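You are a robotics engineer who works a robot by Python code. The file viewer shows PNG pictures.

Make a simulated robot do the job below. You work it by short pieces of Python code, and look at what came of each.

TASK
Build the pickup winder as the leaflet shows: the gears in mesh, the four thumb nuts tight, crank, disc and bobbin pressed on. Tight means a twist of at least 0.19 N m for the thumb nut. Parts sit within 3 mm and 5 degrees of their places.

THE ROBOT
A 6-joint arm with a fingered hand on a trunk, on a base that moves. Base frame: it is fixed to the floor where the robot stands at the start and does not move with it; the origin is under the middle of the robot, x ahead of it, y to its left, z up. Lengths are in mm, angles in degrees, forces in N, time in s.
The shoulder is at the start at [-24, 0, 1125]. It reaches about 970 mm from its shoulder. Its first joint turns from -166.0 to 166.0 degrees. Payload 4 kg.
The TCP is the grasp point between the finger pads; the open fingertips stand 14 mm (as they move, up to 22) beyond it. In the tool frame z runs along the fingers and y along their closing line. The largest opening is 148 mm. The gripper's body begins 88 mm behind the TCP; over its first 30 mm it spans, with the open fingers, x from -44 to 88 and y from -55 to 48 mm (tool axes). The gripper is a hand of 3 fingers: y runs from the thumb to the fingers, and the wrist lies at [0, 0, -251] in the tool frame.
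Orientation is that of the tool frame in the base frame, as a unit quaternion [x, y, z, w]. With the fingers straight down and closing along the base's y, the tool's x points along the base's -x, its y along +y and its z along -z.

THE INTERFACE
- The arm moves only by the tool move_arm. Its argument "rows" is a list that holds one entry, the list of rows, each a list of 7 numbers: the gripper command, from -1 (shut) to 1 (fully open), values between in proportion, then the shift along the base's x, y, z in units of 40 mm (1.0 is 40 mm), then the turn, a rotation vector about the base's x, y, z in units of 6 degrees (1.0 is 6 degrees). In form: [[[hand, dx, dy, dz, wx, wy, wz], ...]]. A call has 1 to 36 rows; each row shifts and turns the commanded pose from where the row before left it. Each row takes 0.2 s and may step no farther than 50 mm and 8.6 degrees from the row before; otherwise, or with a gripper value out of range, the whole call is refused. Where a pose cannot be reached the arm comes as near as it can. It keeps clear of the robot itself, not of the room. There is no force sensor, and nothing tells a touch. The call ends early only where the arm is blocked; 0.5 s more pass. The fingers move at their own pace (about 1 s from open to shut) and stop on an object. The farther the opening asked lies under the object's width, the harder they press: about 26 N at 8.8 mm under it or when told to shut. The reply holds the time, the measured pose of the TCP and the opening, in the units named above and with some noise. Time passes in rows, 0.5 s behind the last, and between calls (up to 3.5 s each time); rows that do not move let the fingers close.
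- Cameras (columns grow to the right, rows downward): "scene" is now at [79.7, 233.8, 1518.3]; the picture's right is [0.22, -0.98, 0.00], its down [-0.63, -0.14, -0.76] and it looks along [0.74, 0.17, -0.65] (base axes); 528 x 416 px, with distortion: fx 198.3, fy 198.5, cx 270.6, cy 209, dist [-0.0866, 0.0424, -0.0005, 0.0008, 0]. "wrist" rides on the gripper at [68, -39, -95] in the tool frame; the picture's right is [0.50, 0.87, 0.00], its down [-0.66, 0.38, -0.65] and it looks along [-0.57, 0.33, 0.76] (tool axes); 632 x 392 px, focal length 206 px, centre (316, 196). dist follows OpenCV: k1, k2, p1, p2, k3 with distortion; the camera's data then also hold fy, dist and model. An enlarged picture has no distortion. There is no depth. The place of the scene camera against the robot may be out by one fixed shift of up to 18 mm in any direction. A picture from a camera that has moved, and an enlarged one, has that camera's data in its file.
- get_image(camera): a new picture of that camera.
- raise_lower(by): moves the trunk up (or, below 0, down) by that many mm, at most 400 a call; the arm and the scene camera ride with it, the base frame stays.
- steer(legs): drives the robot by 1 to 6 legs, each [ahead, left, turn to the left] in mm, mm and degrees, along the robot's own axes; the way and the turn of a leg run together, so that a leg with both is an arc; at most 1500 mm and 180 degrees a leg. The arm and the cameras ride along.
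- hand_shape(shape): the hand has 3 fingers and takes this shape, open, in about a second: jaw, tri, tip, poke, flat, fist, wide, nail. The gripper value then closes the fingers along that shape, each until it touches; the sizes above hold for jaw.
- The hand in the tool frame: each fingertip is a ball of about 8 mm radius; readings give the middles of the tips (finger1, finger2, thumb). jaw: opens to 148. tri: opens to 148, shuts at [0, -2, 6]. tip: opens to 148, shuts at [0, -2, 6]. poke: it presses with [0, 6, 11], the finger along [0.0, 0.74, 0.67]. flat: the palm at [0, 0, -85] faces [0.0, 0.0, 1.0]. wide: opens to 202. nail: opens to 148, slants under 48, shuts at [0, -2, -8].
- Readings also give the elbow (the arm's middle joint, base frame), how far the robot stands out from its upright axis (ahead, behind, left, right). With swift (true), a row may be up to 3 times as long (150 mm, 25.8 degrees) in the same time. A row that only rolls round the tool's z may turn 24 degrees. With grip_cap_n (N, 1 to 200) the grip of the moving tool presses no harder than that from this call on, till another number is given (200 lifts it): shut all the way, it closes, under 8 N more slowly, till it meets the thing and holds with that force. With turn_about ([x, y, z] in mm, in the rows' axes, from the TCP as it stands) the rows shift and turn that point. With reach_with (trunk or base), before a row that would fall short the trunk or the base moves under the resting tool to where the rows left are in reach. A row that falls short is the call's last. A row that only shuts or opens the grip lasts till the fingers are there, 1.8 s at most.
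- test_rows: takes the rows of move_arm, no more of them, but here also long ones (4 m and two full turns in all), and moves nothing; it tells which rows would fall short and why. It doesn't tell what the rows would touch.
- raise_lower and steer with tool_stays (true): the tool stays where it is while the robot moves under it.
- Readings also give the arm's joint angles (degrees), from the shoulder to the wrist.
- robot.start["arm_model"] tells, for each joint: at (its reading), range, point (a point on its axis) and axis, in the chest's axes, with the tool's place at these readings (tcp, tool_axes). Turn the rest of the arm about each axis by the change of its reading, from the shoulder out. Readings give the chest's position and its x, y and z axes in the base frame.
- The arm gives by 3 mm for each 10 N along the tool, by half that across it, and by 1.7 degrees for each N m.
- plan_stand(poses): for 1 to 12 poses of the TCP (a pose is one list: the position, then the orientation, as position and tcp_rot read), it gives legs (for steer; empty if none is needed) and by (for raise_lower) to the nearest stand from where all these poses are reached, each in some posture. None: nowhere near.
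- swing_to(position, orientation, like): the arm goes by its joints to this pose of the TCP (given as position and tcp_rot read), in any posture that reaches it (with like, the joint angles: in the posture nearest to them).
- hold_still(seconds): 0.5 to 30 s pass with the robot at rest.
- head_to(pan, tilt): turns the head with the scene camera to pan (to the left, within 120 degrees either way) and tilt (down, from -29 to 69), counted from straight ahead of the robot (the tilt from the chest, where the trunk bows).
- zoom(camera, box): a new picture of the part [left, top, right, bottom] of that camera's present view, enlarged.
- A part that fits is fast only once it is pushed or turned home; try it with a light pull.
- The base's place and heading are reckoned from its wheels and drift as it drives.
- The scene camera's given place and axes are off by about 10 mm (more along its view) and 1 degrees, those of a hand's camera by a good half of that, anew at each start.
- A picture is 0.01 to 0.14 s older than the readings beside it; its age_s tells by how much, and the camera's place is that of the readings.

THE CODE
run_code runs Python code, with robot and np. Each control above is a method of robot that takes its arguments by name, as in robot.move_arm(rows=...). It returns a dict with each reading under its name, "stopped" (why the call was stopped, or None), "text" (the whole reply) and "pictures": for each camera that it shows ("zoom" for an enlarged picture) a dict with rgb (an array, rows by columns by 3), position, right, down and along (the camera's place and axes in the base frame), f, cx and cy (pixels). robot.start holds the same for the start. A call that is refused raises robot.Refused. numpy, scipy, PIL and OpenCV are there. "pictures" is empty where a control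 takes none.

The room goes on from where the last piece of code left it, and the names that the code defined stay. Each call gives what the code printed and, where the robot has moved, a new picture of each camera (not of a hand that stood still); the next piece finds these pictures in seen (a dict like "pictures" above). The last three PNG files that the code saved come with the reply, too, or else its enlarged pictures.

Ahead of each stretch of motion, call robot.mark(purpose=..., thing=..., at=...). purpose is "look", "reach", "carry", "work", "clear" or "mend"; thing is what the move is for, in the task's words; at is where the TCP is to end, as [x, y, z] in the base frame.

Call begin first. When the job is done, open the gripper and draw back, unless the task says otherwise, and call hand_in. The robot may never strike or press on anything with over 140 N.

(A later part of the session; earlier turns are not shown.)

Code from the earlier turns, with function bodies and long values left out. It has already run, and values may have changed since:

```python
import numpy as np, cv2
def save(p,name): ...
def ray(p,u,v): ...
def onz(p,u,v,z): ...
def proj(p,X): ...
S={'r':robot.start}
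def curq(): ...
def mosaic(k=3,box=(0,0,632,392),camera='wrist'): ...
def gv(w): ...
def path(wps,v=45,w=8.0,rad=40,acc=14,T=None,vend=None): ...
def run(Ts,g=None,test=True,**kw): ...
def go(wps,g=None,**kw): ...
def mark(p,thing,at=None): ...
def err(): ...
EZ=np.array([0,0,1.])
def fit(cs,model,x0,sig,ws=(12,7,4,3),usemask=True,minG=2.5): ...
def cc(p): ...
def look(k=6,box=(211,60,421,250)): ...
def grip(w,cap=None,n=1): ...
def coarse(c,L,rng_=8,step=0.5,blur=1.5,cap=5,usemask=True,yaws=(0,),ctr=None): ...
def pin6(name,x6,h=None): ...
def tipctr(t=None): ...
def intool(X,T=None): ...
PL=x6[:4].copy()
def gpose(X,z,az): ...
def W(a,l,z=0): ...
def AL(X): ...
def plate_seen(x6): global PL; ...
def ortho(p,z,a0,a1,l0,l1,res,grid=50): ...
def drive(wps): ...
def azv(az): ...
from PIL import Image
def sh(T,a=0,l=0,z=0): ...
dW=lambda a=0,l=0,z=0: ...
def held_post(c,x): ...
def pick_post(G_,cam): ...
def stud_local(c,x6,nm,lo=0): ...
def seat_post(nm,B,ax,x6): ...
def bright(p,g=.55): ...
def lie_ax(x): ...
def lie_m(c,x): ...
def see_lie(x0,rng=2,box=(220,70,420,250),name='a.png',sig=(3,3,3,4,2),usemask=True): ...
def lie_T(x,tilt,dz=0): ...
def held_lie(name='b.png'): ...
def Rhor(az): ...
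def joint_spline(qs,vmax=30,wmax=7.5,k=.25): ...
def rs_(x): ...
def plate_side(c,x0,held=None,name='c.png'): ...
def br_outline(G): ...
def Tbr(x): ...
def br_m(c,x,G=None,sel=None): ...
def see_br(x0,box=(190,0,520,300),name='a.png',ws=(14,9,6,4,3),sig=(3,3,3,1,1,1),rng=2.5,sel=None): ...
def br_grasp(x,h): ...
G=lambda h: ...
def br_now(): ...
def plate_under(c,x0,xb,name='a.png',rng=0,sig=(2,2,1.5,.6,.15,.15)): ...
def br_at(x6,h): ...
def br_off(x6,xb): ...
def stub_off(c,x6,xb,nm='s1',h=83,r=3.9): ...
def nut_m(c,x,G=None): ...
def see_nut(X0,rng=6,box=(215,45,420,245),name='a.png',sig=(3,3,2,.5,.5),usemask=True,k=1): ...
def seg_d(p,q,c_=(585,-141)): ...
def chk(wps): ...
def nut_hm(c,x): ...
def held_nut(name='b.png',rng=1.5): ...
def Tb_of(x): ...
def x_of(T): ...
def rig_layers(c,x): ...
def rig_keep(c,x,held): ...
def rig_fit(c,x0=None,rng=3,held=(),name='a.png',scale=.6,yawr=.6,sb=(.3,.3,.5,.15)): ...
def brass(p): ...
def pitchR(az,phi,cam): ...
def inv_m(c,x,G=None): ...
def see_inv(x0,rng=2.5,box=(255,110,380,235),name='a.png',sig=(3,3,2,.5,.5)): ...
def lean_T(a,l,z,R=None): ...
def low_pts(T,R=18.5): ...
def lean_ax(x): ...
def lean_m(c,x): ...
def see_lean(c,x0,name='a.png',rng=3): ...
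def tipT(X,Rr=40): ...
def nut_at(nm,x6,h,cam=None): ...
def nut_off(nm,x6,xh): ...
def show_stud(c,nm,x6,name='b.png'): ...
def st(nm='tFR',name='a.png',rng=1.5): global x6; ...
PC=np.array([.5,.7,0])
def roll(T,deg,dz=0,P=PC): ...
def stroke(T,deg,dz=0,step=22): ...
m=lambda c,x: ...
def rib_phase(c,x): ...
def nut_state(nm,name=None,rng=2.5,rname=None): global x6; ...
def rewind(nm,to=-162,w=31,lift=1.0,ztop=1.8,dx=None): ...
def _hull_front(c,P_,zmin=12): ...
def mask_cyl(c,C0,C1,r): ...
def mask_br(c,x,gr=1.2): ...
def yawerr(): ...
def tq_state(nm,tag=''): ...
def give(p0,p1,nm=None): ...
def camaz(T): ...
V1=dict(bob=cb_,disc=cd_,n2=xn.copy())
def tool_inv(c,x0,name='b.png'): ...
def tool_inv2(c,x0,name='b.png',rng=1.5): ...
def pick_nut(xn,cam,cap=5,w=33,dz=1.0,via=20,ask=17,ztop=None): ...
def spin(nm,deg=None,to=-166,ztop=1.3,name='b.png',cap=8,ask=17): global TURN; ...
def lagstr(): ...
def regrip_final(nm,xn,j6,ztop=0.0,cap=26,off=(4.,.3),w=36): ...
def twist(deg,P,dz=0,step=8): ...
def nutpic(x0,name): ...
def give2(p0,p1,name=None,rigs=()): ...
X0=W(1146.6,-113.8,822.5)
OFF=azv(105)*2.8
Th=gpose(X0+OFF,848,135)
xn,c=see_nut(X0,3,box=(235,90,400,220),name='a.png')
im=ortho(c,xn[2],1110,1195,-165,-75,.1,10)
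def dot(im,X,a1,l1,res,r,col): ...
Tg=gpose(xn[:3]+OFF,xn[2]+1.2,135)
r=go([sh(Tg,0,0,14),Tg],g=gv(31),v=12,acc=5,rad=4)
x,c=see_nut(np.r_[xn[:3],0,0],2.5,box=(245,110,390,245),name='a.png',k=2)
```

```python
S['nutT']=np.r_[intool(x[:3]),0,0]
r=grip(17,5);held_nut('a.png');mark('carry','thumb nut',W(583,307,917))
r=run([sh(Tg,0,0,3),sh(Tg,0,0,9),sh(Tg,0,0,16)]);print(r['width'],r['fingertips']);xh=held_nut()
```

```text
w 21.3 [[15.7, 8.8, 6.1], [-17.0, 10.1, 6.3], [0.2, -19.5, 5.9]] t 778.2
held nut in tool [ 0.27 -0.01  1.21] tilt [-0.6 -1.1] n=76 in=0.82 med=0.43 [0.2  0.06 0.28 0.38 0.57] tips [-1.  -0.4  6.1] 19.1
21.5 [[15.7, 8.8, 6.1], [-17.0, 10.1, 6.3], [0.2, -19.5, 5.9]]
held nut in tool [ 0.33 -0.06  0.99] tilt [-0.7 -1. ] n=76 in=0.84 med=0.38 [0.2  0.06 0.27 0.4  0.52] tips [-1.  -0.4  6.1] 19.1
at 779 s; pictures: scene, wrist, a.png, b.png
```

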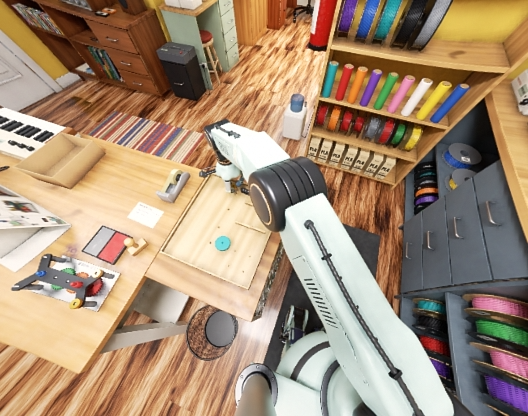

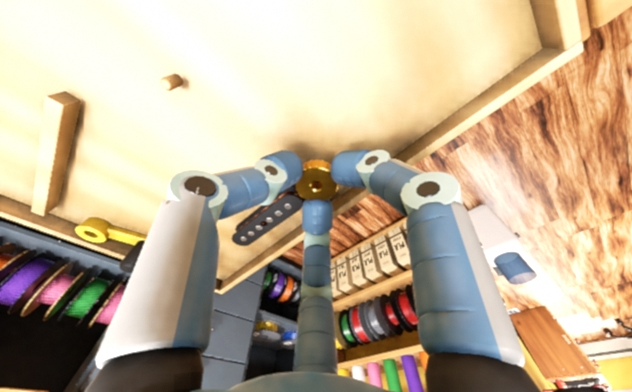

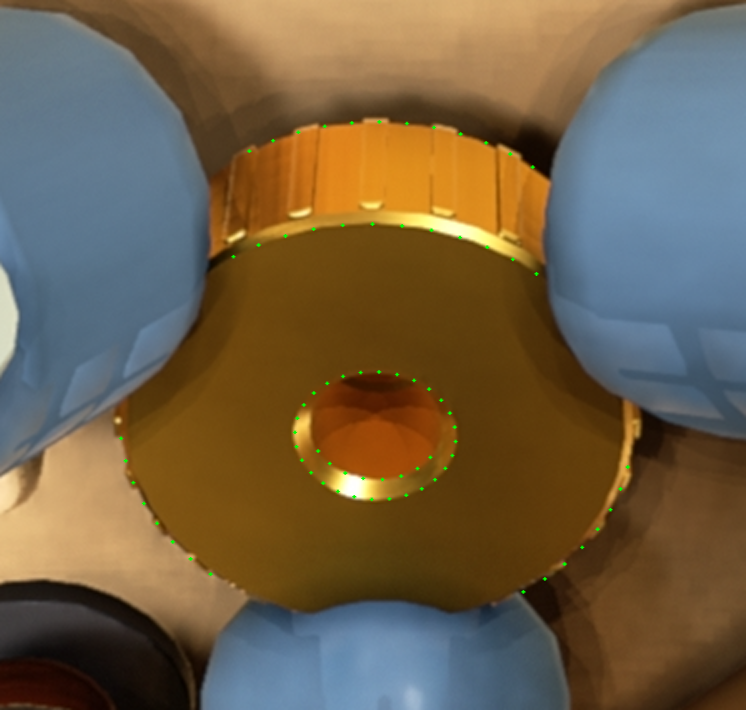

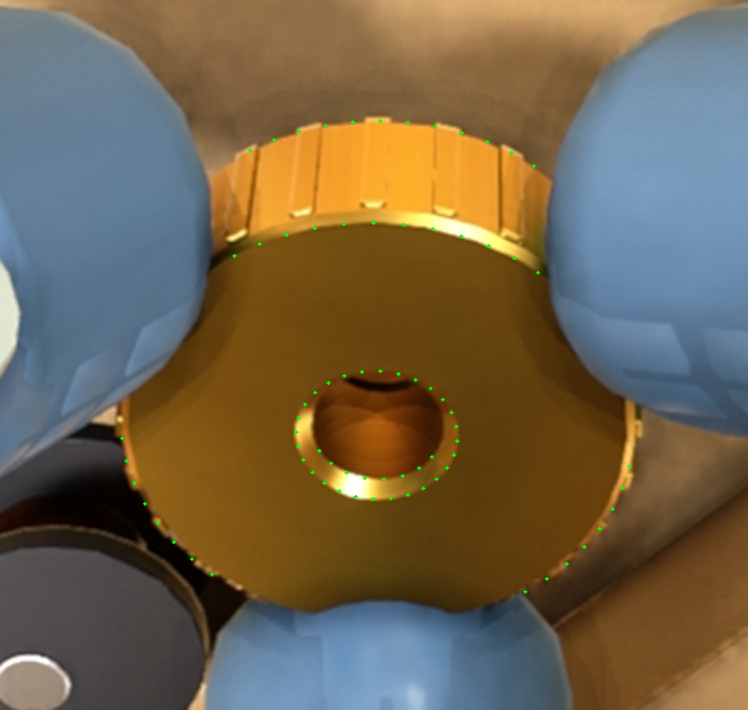

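```python
T=S['cmd'].copy();T[2,3]=918;t0=S['nutT'].copy()
r=go([T],v=12,acc=3);xh=held_nut(None);assert np.linalg.norm(S['nutT']-t0)<1.3 and tipctr()[1]>16
b=S['r']['robot x, y, heading'];B=AL([b[0],b[1],0])[:2];tcp=AL(S['cmd'][:3,3])[:2];tg=AL(pin6('tNL',np.r_[PL,0,0],0))[:2];stand=tuple(B+tg-tcp)
wps=[(585,-615),(292,-450),stand];print(tg,stand,chk(wps));assert min(x[0] for x in chk(wps))>395
r=drive(wps);print(r['width'],r['fingertips']);xh=held_nut()
c=cc(look(5,(100,0,540,290)));x6=rig_fit(c,rng=16,held=[(xh[:3],xh[:3]-EZ*12,14.5)])
```

```text
held nut in tool [0.21 0.24 1.39] tilt [-0.7  0.8] n=76 in=0.88 med=0.32 [0.14 0.05 0.2  0.34 0.52] tips [-1.   0.2  6. ] 18.8
[582.677 307.222] (np.float64(172.62608564661468), np.float64(-226.5649954903614)) [(474, 280), (413, 295), (404, 448)]
base [ 169.7 -234. ] 1.2 tcp [575.1 305.4 918. ] t 786.7
22.3 [[15.7, 8.8, 6.1], [-17.0, 10.1, 6.3], [0.0, -18.5, 5.6]]
held nut in tool [0.01 0.42 1.57] tilt [-0.6 -0.5] n=76 in=0.88 med=0.31 [0.17 0.04 0.24 0.35 0.49] tips [-1.   0.2  6. ] 18.8
rig [619.11 216.17 817.51] [39.34 -0.82  0.14  0.42  0.31 50.22 -0.23] n=180 in=0.82 med=0.43 [57, 79, 48]
at 787 s; pictures: scene, wrist, b.png, a.png
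```

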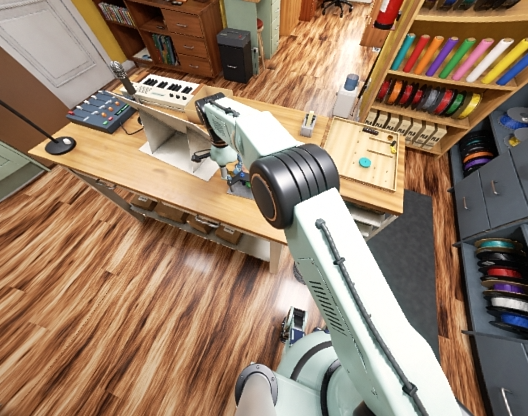

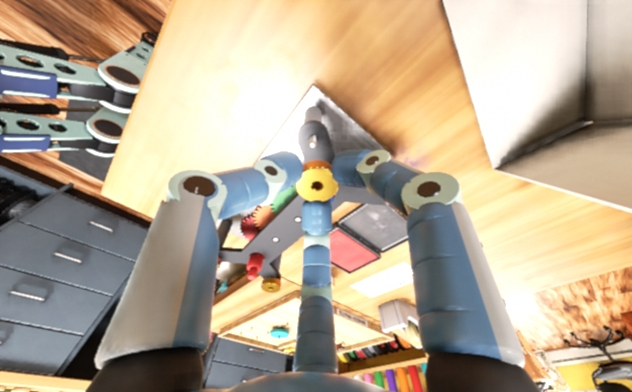

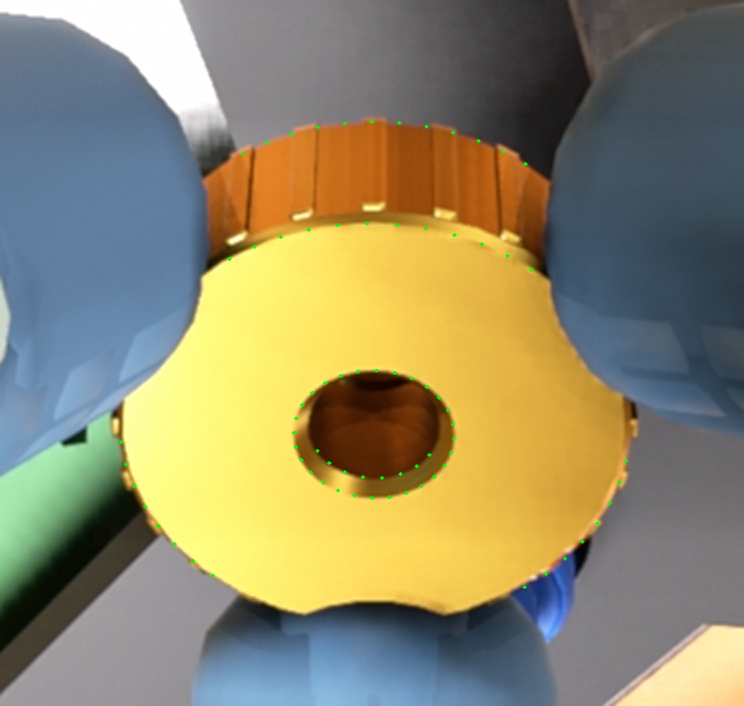

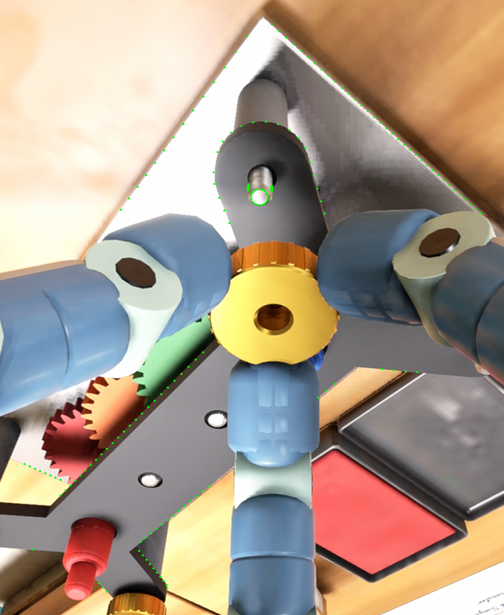

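```python
plate_seen(x6[:6]);print(AL(S['cmd'][:3,3]))
cw=cc(look(3,(400,0,632,260)));save(cw,'a.png')
ps=mosaic(6,(115,85,250,200),camera='scene');save(ps,'b.png')
```

```text
[591.215 304.338 918.   ]
at 787 s; pictures: a.png, b.png
```

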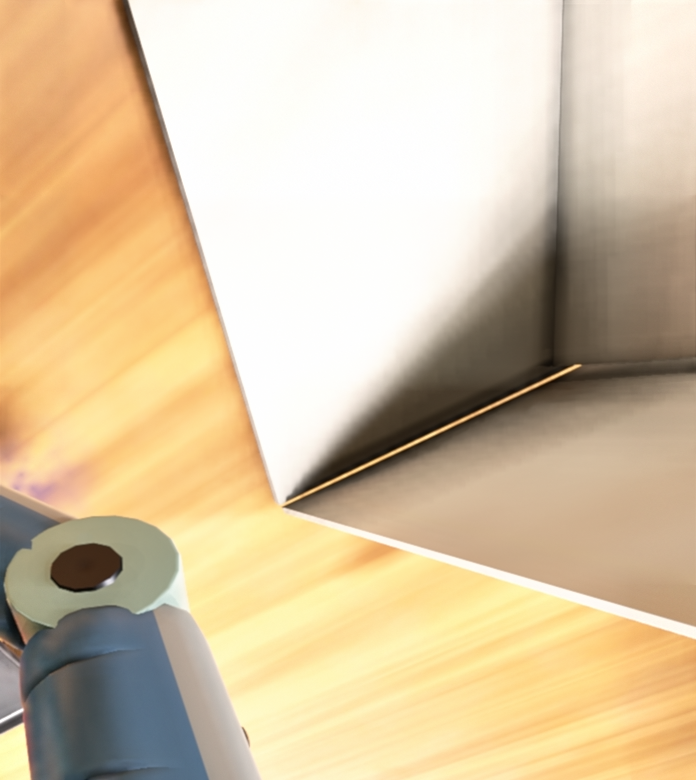

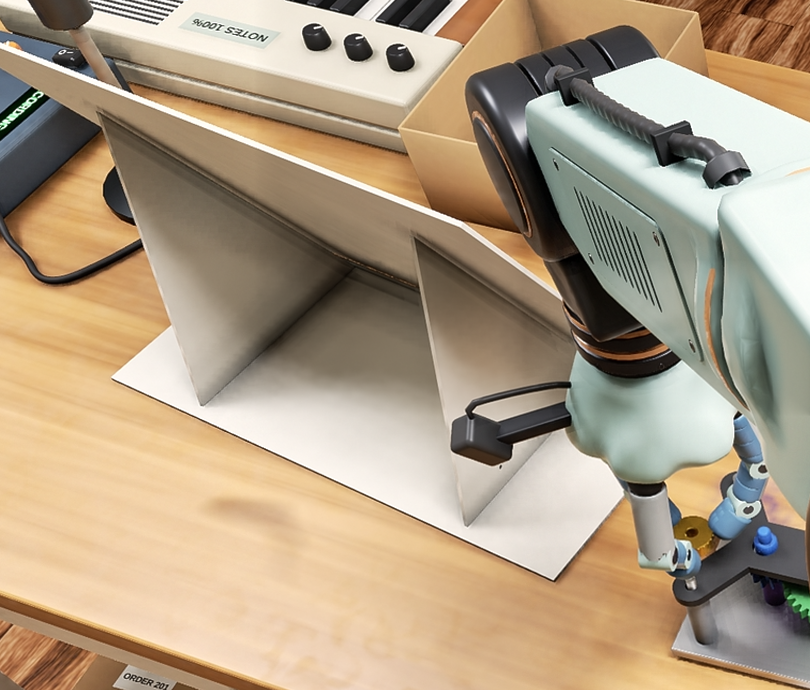

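```python
def rayp(p,u,v): o,d=ray(p,u,v);return np.array(o),np.array(d)/np.linalg.norm(d)
print('scene: stud tNL top px',proj(ps,pin6('tNL',x6,65)[None]),'nut',proj(ps,xh[None,:3]),'cam',proj(ps,(S['cmd']@[68,-39,-95,1])[None,:3]),'palm',proj(ps,(S['cmd']@[0,0,-100,1])[None,:3]))
for nm,uv in dict(nearR=(555,580),nearL=(112,378),gusR=(466,526),gusL=(200,406),rightedge=(622,497)).items():print(nm,AL(onz(ps,*uv,805)).round(0))
for nm,uv in dict(farR=(282,507),edge=(128,0),gus0=(552,365),gus1=(562,0),bottomedge=(580,366)).items():print('w',nm,AL(onz(cw,*uv,807)).round(0))
o,d1=rayp(cw,284,509);_,d2=rayp(cw,694,631);n=np.cross(d1,d2);n/=np.linalg.norm(n)
so,sd=rayp(ps,465,222);t=((o-so)@n)/(sd@n);print('top right corner',AL(so+t*sd).round(0))
so,sd=rayp(ps,556,290);t=((o-so)@n)/(sd@n);print('on right edge',AL(so+t*sd).round(0))
```

```text
scene: stud tNL top px [[687.261 563.364]] nut [[688.567 517.788]] cam [[506.27  446.867]] palm [[652.202 392.684]]
nearR [584. 426. 805.]
nearL [630. 836. 805.]
gusR [603. 508. 805.]
gusL [630. 755. 805.]
rightedge [665. 417. 805.]
w farR [779. 409. 807.]
w edge [594. 429. 807.]
w gus0 [780. 489. 807.]
w gus1 [668. 501. 807.]
w bottomedge [787. 495. 807.]
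top right corner [ 634.  427. 1055.]
on right edge [675. 420. 980.]
at 787 s; pictures: none, as the robot has not moved
```

```python
C0=S['cmd'][:3,3];e=azv(camaz(S['cmd']));nn=np.cross(e,EZ);dpx=np.array([687.3,563.4])-np.array([692,583]);print(dpx)
for uv in ((452,420),(452,450),(500,465),(472,405),(512,445),(572,425)):
    for sft in (0,1):
        so,sd=rayp(ps,*(np.array(uv)+dpx*sft));t=((C0-so)@nn)/(sd@nn);X=so+t*sd;print(uv,'r',round((X-C0)@e),'z',round(X[2]-C0[2]),end=' | ')
    print()
S['nutT'][:3]=[.15,.25,1.3];show_stud(c,'tNL',x6,'c.png')
mark('carry','thumb nut',nut_at('tNL',x6,60)[:3,3])
r=go([nut_at('tNL',x6,78),nut_at('tNL',x6,68.5)],v=8,acc=3,rad=5);err();o=st('tNL')
```

```text
[ -4.7 -19.6]
(452, 420) r 96 z 122 | (452, 420) r 94 z 134 | 
(452, 450) r 103 z 104 | (452, 450) r 101 z 117 | 
(500, 465) r 85 z 85 | (500, 465) r 83 z 98 | 
(472, 405) r 85 z 127 | (472, 405) r 83 z 139 | 
(512, 445) r 75 z 95 | (512, 445) r 74 z 108 | 
(572, 425) r 44 z 96 | (572, 425) r 43 z 109 | 
cam-cmd [-1.5   1.4  -2.52] [0.56 0.35 0.21] read-cmd [-0.2  1.5 -0.9] w 22.4 q [-50.9  59.3  48.2  -6.4  67.1  38.8] t 788.2
held nut in tool [0.6  0.59 1.31] tilt [-0.5  0.7] n=76 in=0.79 med=0.32 [0.19 0.05 0.26 0.41 0.56] tips [-1.1  0.3  5.7] 18.9
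rig [635.34 214.07 815.94] [39.36 -0.64 -0.11  0.8   0.25 51.38 -0.16] n=110 in=0.86 med=0.36 [37, 67, 9]
nut vs stud [-0.44  1.39] bottom at 69.95
at 788 s; pictures: scene, wrist, c.png, b.png, a.png
```

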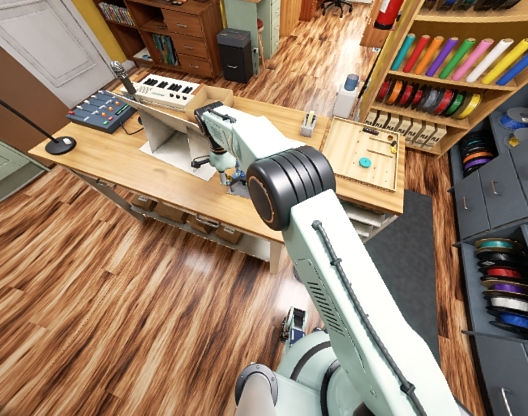

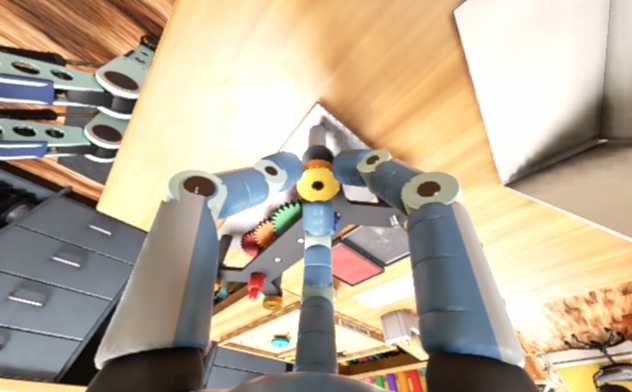

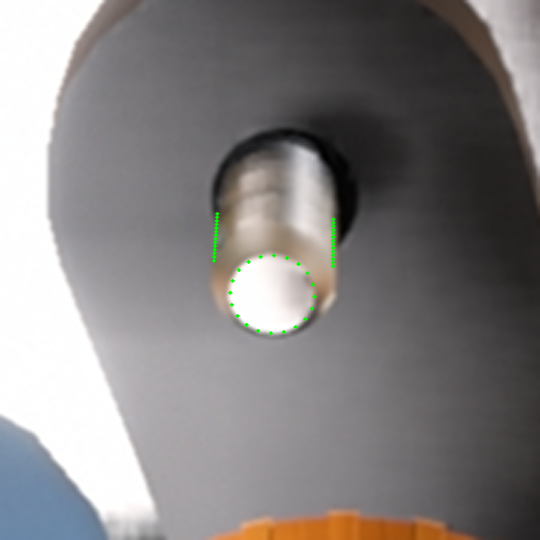

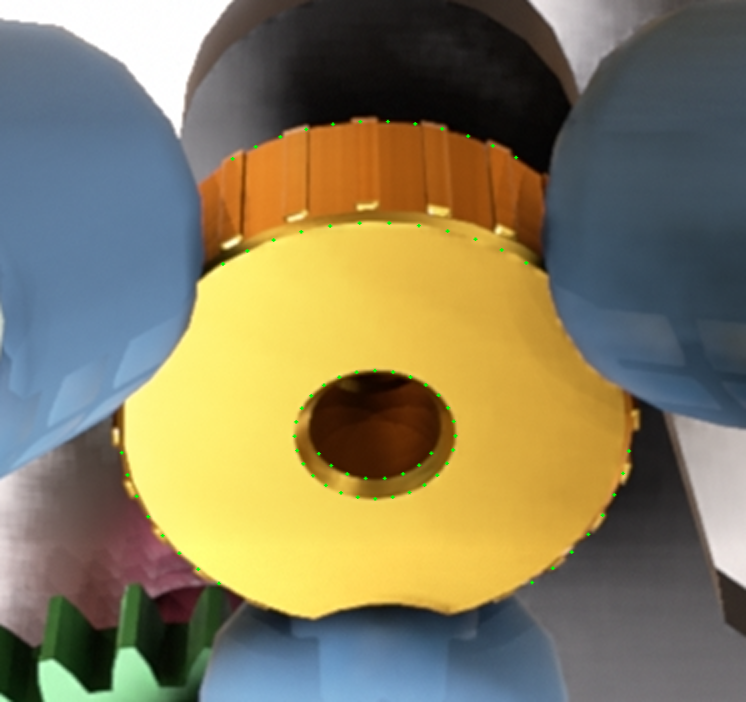

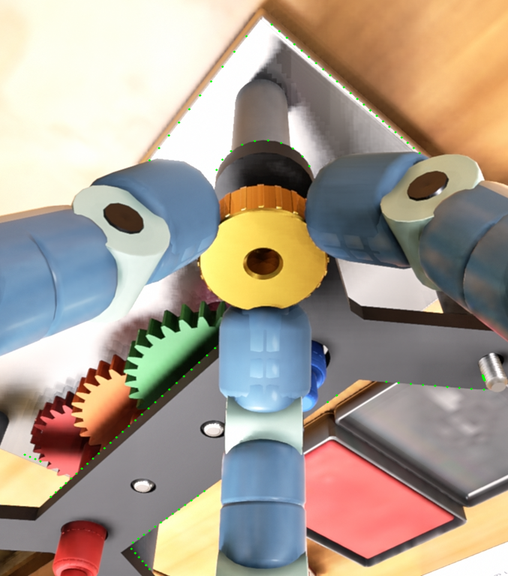

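```python
x6c=x6.copy();x6c[:3]+=dW(-.15,.15)+EZ*.2;S['nutT'][:3]=[.45,.5,1.35]
Ta=nut_at('tNL',x6c,67);Ts=[Ta]+path([nut_at('tNL',x6c,61)],v=2,acc=2,T=Ta);r=run(Ts);err();print(r['fingertips']);o=st('tNL')
```

```text
cam-cmd [-0.27 -0.14 -2.58] [0.57 0.23 0.13] read-cmd [-0.4  0.5 -1.9] w 22.4 q [-50.7  59.9  48.4  -6.5  66.2  38.7] t 789.6
[[15.7, 8.8, 6.1], [-17.5, 10.9, 5.6], [0.0, -18.5, 5.6]]
held nut in tool [0.39 0.48 1.52] tilt [-0.5 -0.5] n=76 in=0.79 med=0.40 [0.2  0.05 0.27 0.4  0.55] tips [-1.5  0.5  5.8] 19.1
rig [634.7  213.95 817.08] [39.43 -0.68 -0.21  0.76  0.28 51.16 -0.11] n=89 in=0.89 med=0.24 [31, 62, 0]
nut vs stud [0.76 0.18] bottom at 60.03
at 790 s; pictures: scene, wrist, b.png, a.png
```

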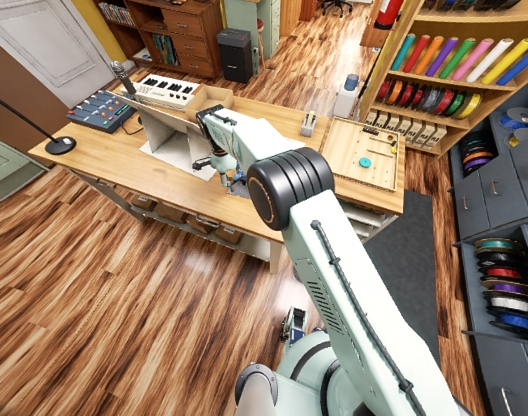

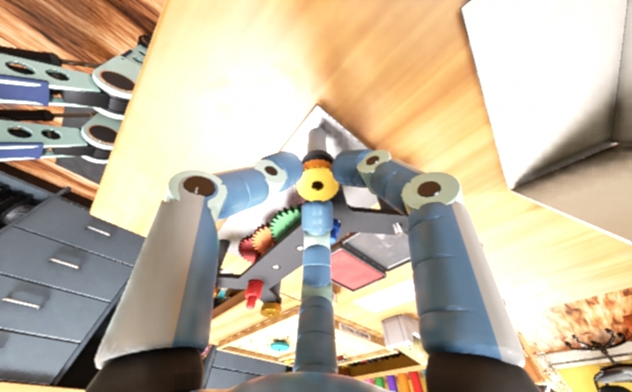

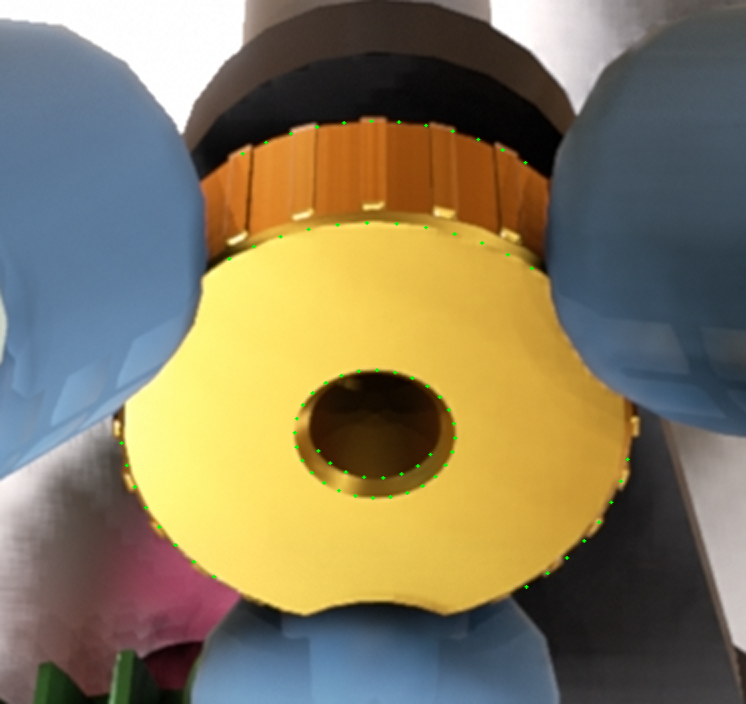

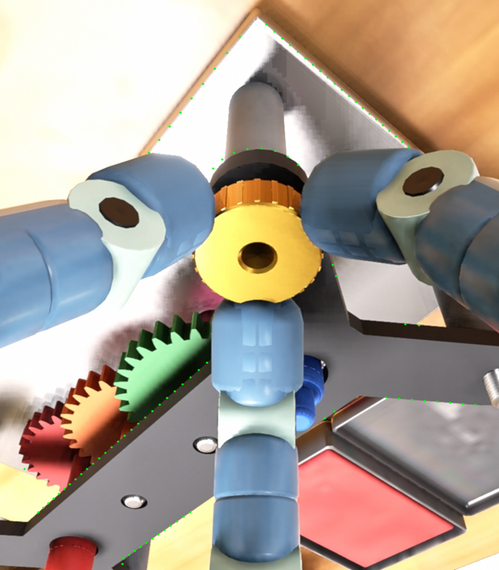

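```python
deg=166-curq()[5];Ts=stroke(S['cmd'],deg,-.4,16)
Ts=[sh(S['cmd'],0,0,-1)]+[sh(t,0,0,-1.7) for t in Ts]
mark('work','thumb nut',Ts[-1][:3,3]);r=run(Ts,gv(17),grip_cap_n=8);TURN=deg;print(lagstr());o=nut_state('tNL','b.png',rname='a.png')
```

```text
w 21.8 lag [ 2. -1.] z [6.1 5.3 5.2] give 0.14 J6 166.5
held nut in tool [0.96 0.77 0.77] tilt [ 0.8 -0.3] n=76 in=0.86 med=0.26 [0.15 0.13 0.27 0.42 0.47] tips [-0.5  0.7  5.5] 18.1
rig [635.47 216.14 816.75] [39.48 -0.45 -0.4   0.37  0.42 51.66 -0.08] n=106 in=0.72 med=0.57 [55, 68, 0]
nut vs stud [ 0.67 -1.74] bottom at 58.75
   rib phase on plate 5.6 plate yaw 39.48 J6 166.5
at 792 s; pictures: scene, wrist, b.png, a.png
```

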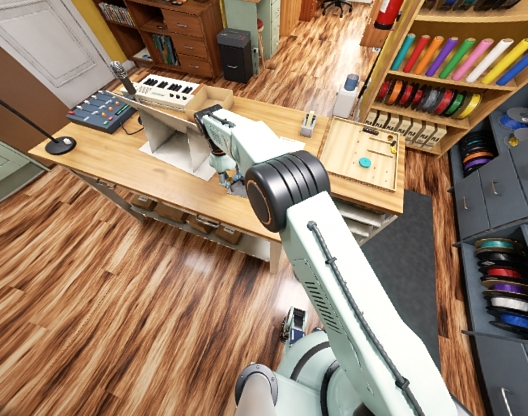

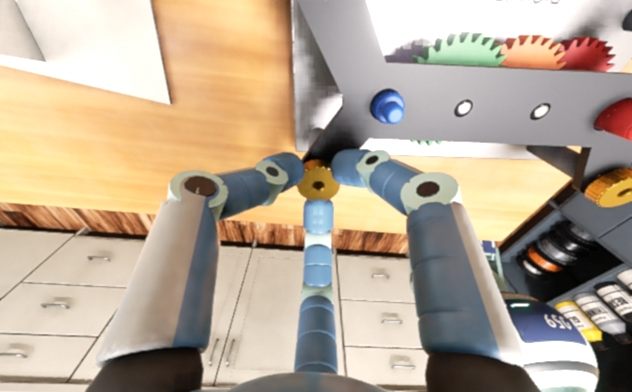

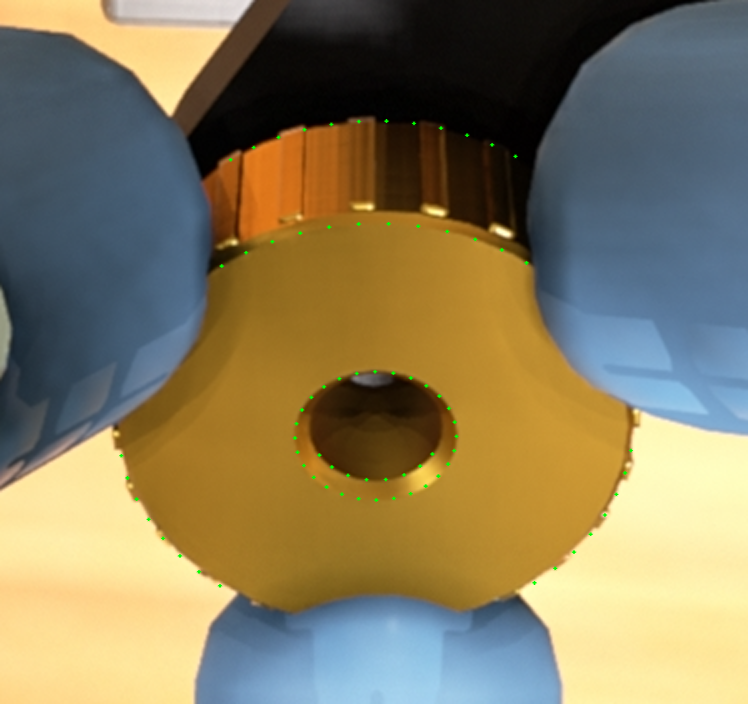

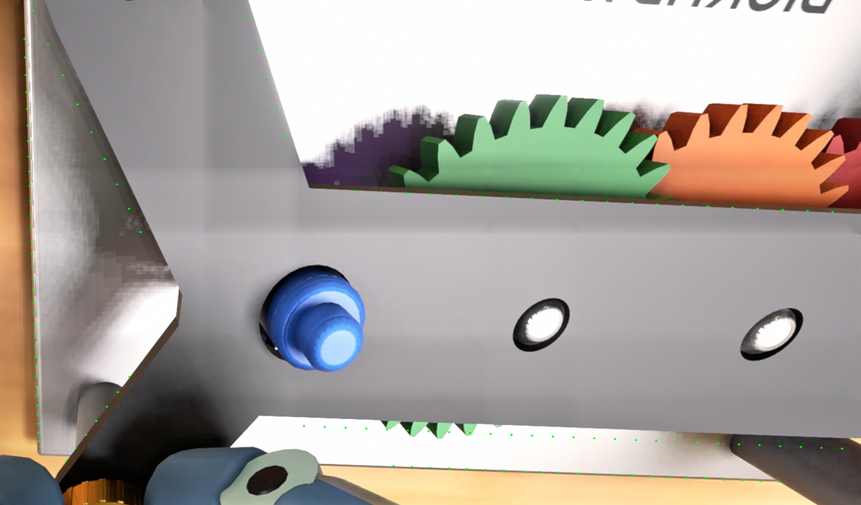

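```python
o=spin('tNL',name='a.png');o=spin('tNL',name='b.png')
```

```text
turned 459 w 22.4 finger lag [-2. -4.] z [6.1 6.1 5.2] give -0.07 t 802.0
held nut in tool [1.06 0.19 1.05] tilt [ 0.7 -0.2] n=76 in=0.80 med=0.25 [0.15 0.13 0.27 0.41 0.48] tips [-0.1  0.4  5.8] 18.1
rig [636.28 216.06 816.86] [39.66 -0.16 -0.55  0.41  0.21 51.4  -0.43] n=113 in=0.80 med=0.37 [59, 69, 0]
nut vs stud [ 1.07 -0.9 ] bottom at 57.59
   rib phase on plate 3.3 plate yaw 39.66 J6 166.1
turned 792 w 23.2 finger lag [ 1. -2.] z [6.5 6.1 4.4] give -0.02 t 811.1
held nut in tool [1.01 0.66 0.05] tilt [ 0.5 -0.2] n=76 in=0.82 med=0.35 [0.19 0.17 0.33 0.48 0.51] tips [-0.1 -0.1  5.7] 18.2
rig [636.58 216.05 817.93] [39.57  0.04 -0.61  0.49  0.14 51.29 -0.41] n=110 in=0.80 med=0.40 [56, 68, 0]
nut vs stud [ 1.17 -0.88] bottom at 56.55
   rib phase on plate 1.6 plate yaw 39.57 J6 166.3
at 811 s; pictures: scene, wrist, a.png, b.png
```

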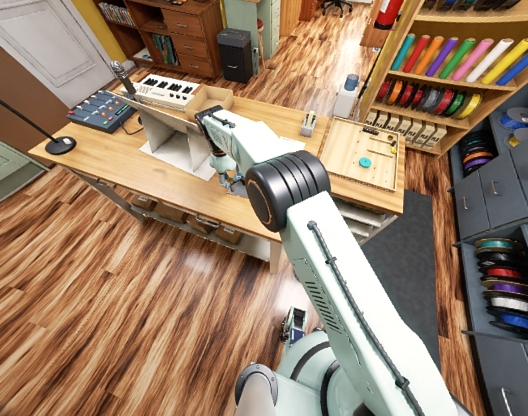

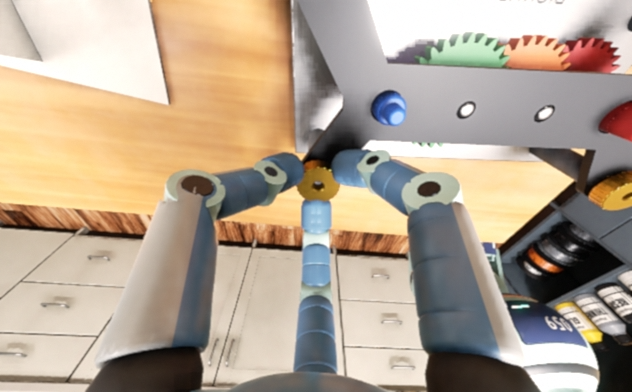

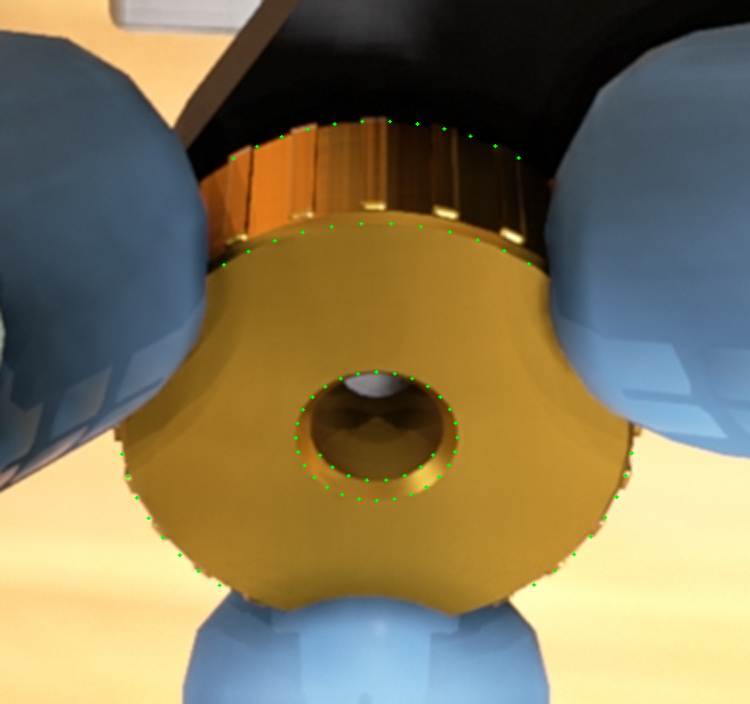

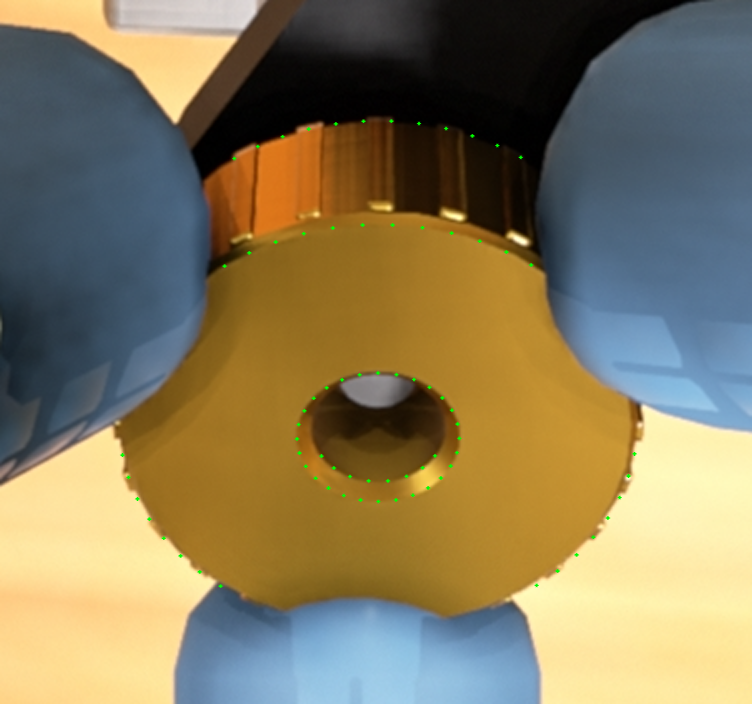

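```python
o=spin('tNL',name='a.png',ztop=1.5);o=spin('tNL',name='b.png',ztop=1.7)
```

```text
turned 1124 w 26.1 finger lag [ 2. -4.] z [4.6 5.7 3.8] give -0.28 t 820.4
held nut in tool [0.62 0.49 0.7 ] tilt [ 0.7 -0.3] n=76 in=0.76 med=0.31 [0.15 0.13 0.26 0.5  0.54] tips [-0.7  0.4  4.7] 19.0
rig [637.39 216.57 818.73] [39.89  0.12 -0.71  0.51  0.13 51.24 -0.43] n=107 in=0.78 med=0.44 [55, 67, 0]
nut vs stud [ 1.17 -0.85] bottom at 55.57
   rib phase on plate 1.2 plate yaw 39.89 J6 166.4
turned 1456 w 22.9 finger lag [9. 3.] z [5.4 6.3 4.6] give 0.08 t 829.1
held nut in tool [1.54 0.43 1.27] tilt [ 0.9 -0.2] n=75 in=0.77 med=0.27 [0.17 0.15 0.3  0.59 0.54] tips [0.3 0.2 5.4] 18.2
rig [638.53 216.13 817.35] [39.52  0.29 -0.62  0.09 -0.02 50.92 -0.21] n=101 in=0.82 med=0.46 [47, 67, 0]
nut vs stud [ 0.41 -0.6 ] bottom at 56.12
   rib phase on plate 0.6 plate yaw 39.52 J6 166.2
at 829 s; pictures: scene, wrist, a.png, b.png
```

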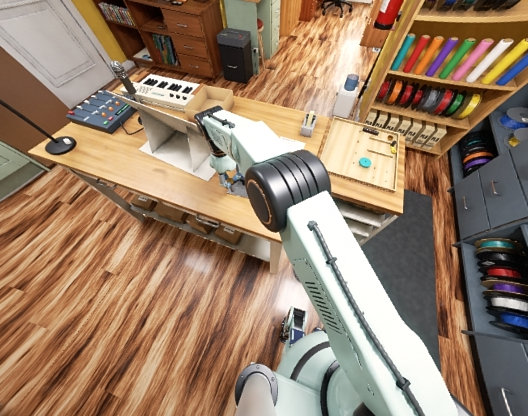

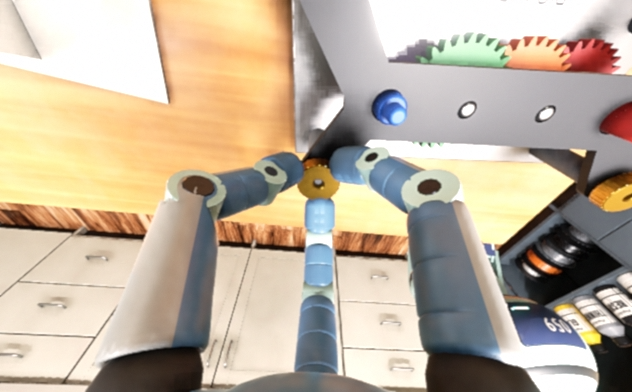

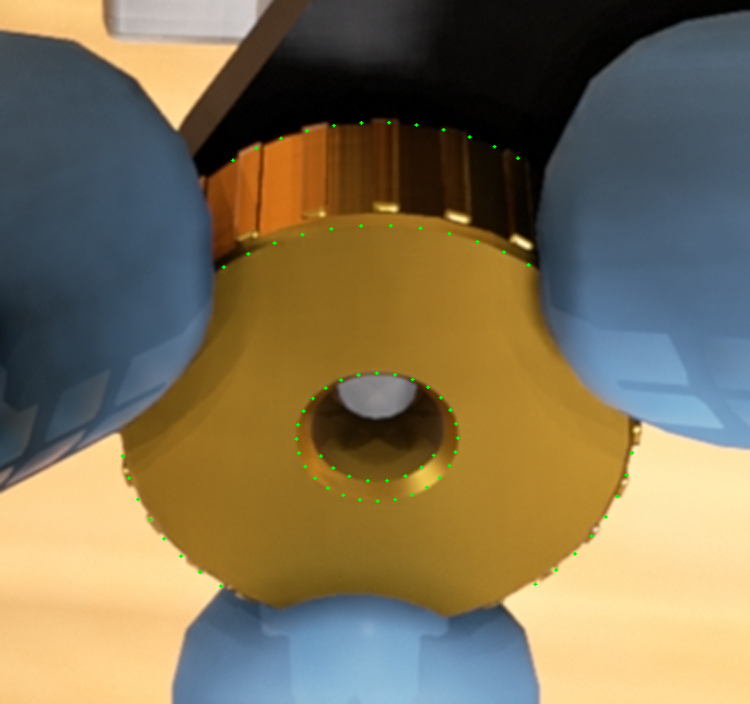

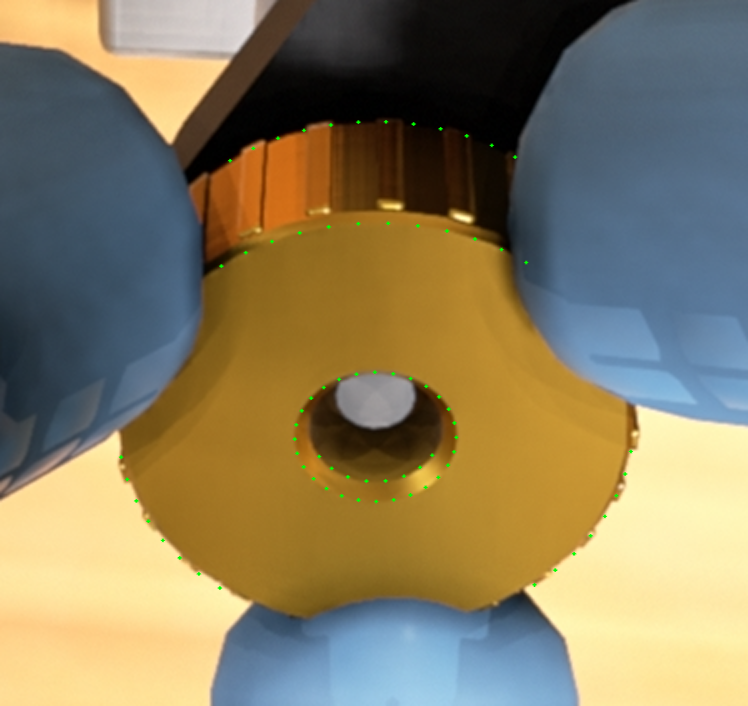

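```python
r=rewind('tNL',to=13,ztop=1.4);r=run([S['cmd']],-1,test=False,grip_cap_n=8);print(lagstr());n0=nutpic([.5,.7,1.4],'a.png')
r=twist(41,PC,-.1,16);print(lagstr());n1=nutpic(n0,'b.png')
r=twist(34,PC,-.1,12);print(lagstr());n1=nutpic(n0,'c.png')
```

```text
w 21.8 lag [ 2. -1.] z [6.4 5.9 6.3] give -0.08 J6 12.4
nut in tool [ 2.8  -0.66  2.43] n=76 in=0.71 med=0.37
w 21.7 lag [14.  6.] z [5.5 5.9 5.4] give 0.34 J6 53.1
nut in tool [ 1.25 -0.34  1.56] n=76 in=0.72 med=0.53
w 22.0 lag [-12.  -9.] z [5.9 5.6 5.4] give 0.06 J6 87.6
nut in tool [ 1.94 -0.86  1.64] n=76 in=0.78 med=0.41
at 836 s; pictures: scene, wrist, a.png, b.png, c.png
```

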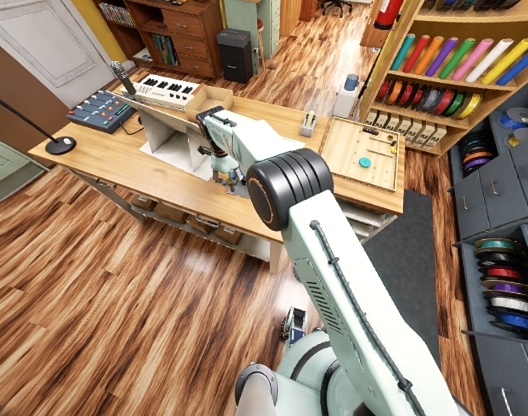

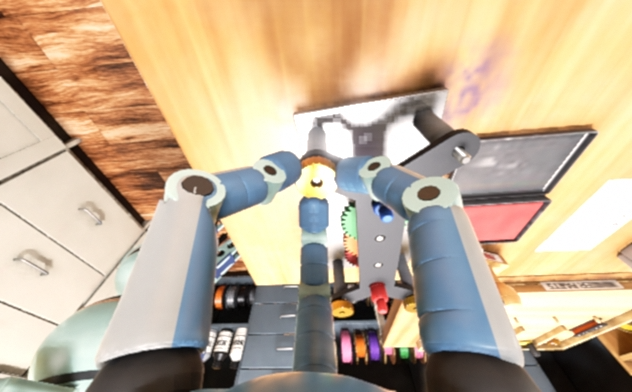

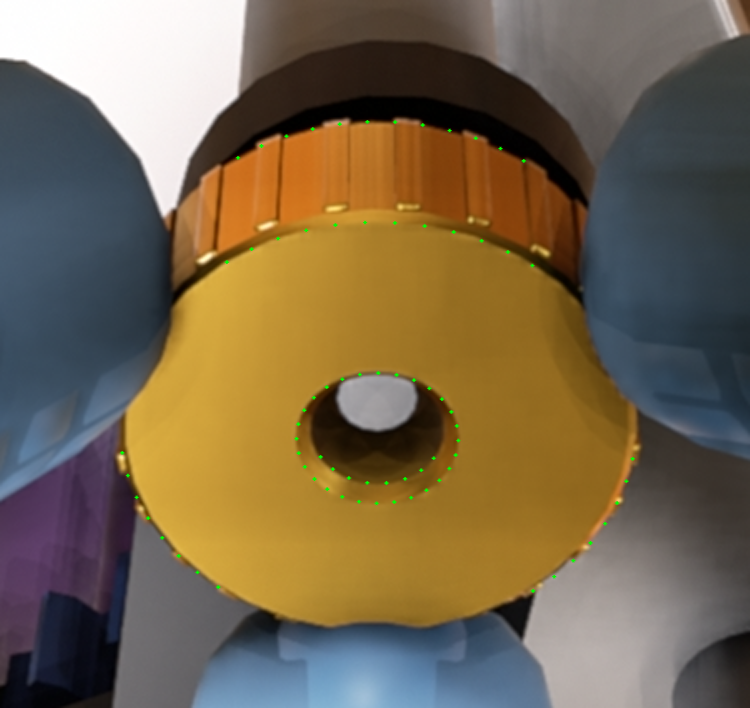

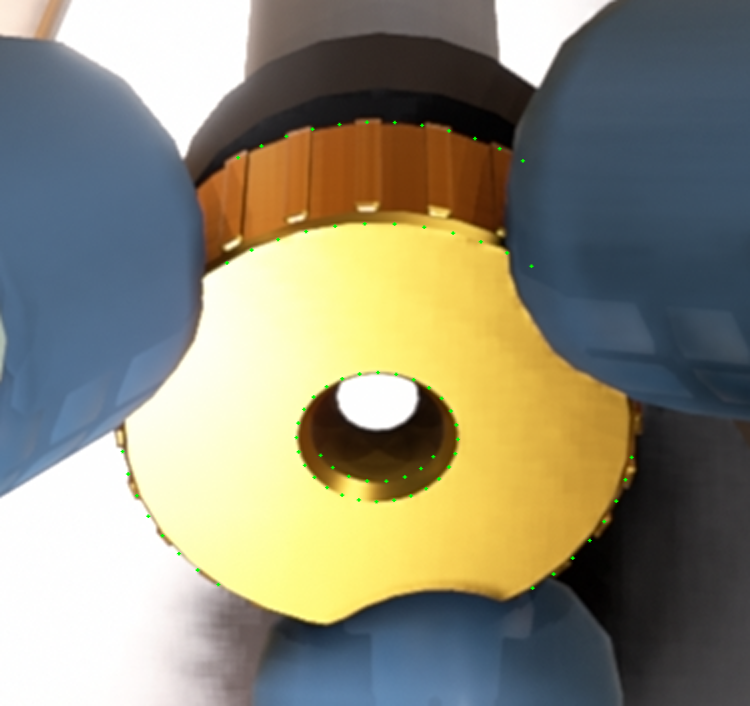

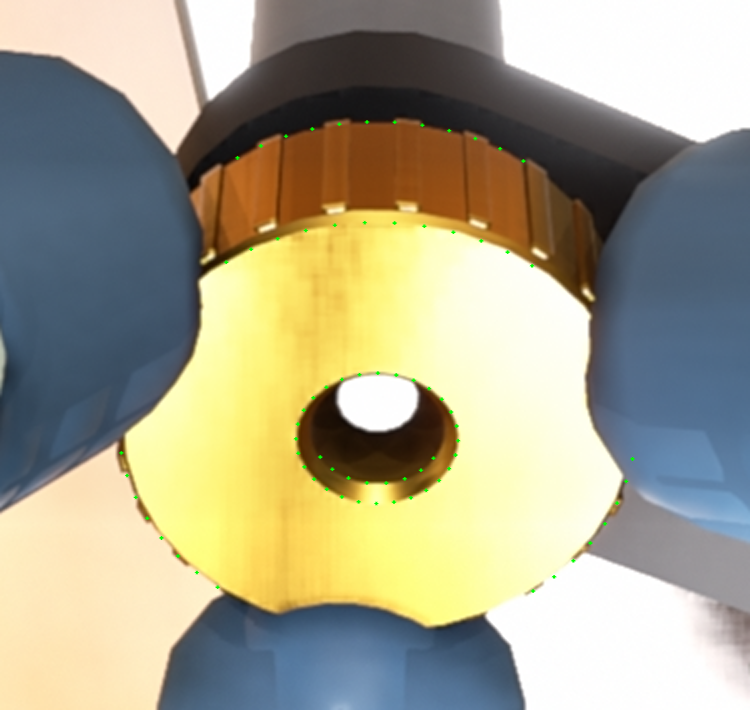

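```python
LOG=[]
def probe(n0):
    c=cc(look(6,(262,125,378,225)));best=None
    for dz in (-1,0,1):
        xx=np.r_[(S['cmd']@np.r_[n0[0],n0[1],n0[2]+dz,1])[:3],0,0];s,d,_=coarse(c,nut_hm(c,xx),2.5,.2,blur=1.2,usemask=False);s-=.05*np.linalg.norm(d)
        if best is None or s>best[0]:best=(s,xx+np.r_[d,0,0])
    x=fit(c,nut_hm,best[1],(.7,.7,.6,.3,.3),ws=(6,4,3),minG=.8,usemask=False);C=x[:3];n=intool(C)
    e=S['cmd'][:3,:3]@np.array([68,-39,0.]);a0=np.arctan2(e[1],e[0]);th=a0-np.radians(np.linspace(-30,30,481));hh=np.linspace(9,-.5,50)
    P=C+13.1*np.stack([np.cos(th),np.sin(th),0*th],1)[None]-hh[:,None,None]*EZ;uv=proj(c,P.reshape(-1,3)).reshape(50,481,2).astype(np.float32)
    strip=cv2.remap(c['rgb'],uv[...,0],uv[...,1],cv2.INTER_CUBIC);g=np.log(strip.astype(np.float32).mean(2)+12);G=np.abs(np.gradient(cv2.GaussianBlur(g,(0,0),1.5),axis=1))[8:40].mean(0);G=np.minimum(G,np.percentile(G,90))
    an=np.linspace(-30,30,481);ph=np.arange(-7.5,7.5,.1);sc=[sum(np.interp(p+15*k+s*2.6,an,G) for k in(-1,0,1) for s in(-1,1)) for p in ph];rib=ph[np.argmax(sc)]
    t=np.array(S['r']['fingertips']);dl=[t[0,0]*.5-t[0,1]*.866,t[1,0]*.5+t[1,1]*.866];y,_=yawerr();j6=curq()[5];az=camaz(S['cmd'])
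    for k in(-1,0,1):cv2.line(strip,(int((rib+15*k+30)*8),0),(int((rib+15*k+30)*8),6),(0,255,0),2)
    im=cv2.resize(c['rgb'],None,fx=.42,fy=.42,interpolation=cv2.INTER_AREA);strip=cv2.resize(strip,(im.shape[1],40));LOG.append(np.vstack([im,strip]))
    print(f"J6 {j6:6.1f} cam {az:6.1f} rib {rib:5.1f} rib on table {(az-rib)%15:4.1f} nut {n.round(1)} bend {np.round(dl,1)} tipz {t[:,2]} r {np.linalg.norm(t[:,:2]-n[:2],axis=1).round(1)} give {y:5.2f}");return n
def sheet(name='a.png',k=4):
    L=LOG+[LOG[0]*0]*(-len(LOG)%k);Image.fromarray(np.vstack([np.hstack(L[i:i+k]) for i in range(0,len(L),k)])).save(name)
n=probe(n1)
for i in range(7):
    r=run([roll(S['cmd'],8.,0)]);n=probe(n)
    if np.array(r['fingertips'])[:,2].min()<3 or r['width']<17:break
sheet()
```

```text
J6   87.6 cam   86.3 rib   6.5 rib on table  4.8 nut [ 1.9 -0.9  1.6] bend [-4.1 -2.3] tipz [5.9 5.6 5.4] r [17.3 20.  18.2] give  0.06
J6   95.7 cam   78.3 rib  -1.6 rib on table  4.9 nut [ 2.3 -0.9  1.8] bend [-1.8 -1.2] tipz [6.2 5.4 5.4] r [17.1 19.6 18.2] give  0.11
J6  104.0 cam   70.3 rib   4.5 rib on table  5.8 nut [ 1.6 -0.9  1.7] bend [ 0.7 -0.7] tipz [6.4 5.3 5.4] r [17.5 19.8 18.2] give -0.26
J6  111.8 cam   62.3 rib  -3.8 rib on table  6.1 nut [ 1.3 -0.9  1.8] bend [2.8 0.1] tipz [6.2 5.8 5.4] r [17.8 19.6 18.1] give -0.23
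J6  120.1 cam   54.3 rib   3.6 rib on table  5.7 nut [ 1.5 -0.8  1.2] bend [2.8 1.4] tipz [6.2 4.5 5.4] r [17.6 19.4 18.3] give -0.08
J6  127.8 cam   46.3 rib  -2.6 rib on table  3.9 nut [ 1.  -0.5  1.6] bend [2.8 0.9] tipz [6.2 6.  5.4] r [18.  20.1 18.5] give  0.16
J6  135.8 cam   38.3 rib   4.0 rib on table  4.3 nut [ 0.9 -0.3  1.5] bend [-0.8 -3.4] tipz [4.3 5.4 4.9] r [18.2 18.6 17.9] give  0.16
J6  143.7 cam   30.3 rib  -3.8 rib on table  4.1 nut [0.9 0.1 1.5] bend [ 0.6 -0.7] tipz [5.8 6.2 4.9] r [17.3 19.2 18.2] give  0.24
at 840 s; pictures: scene, wrist, a.png
```

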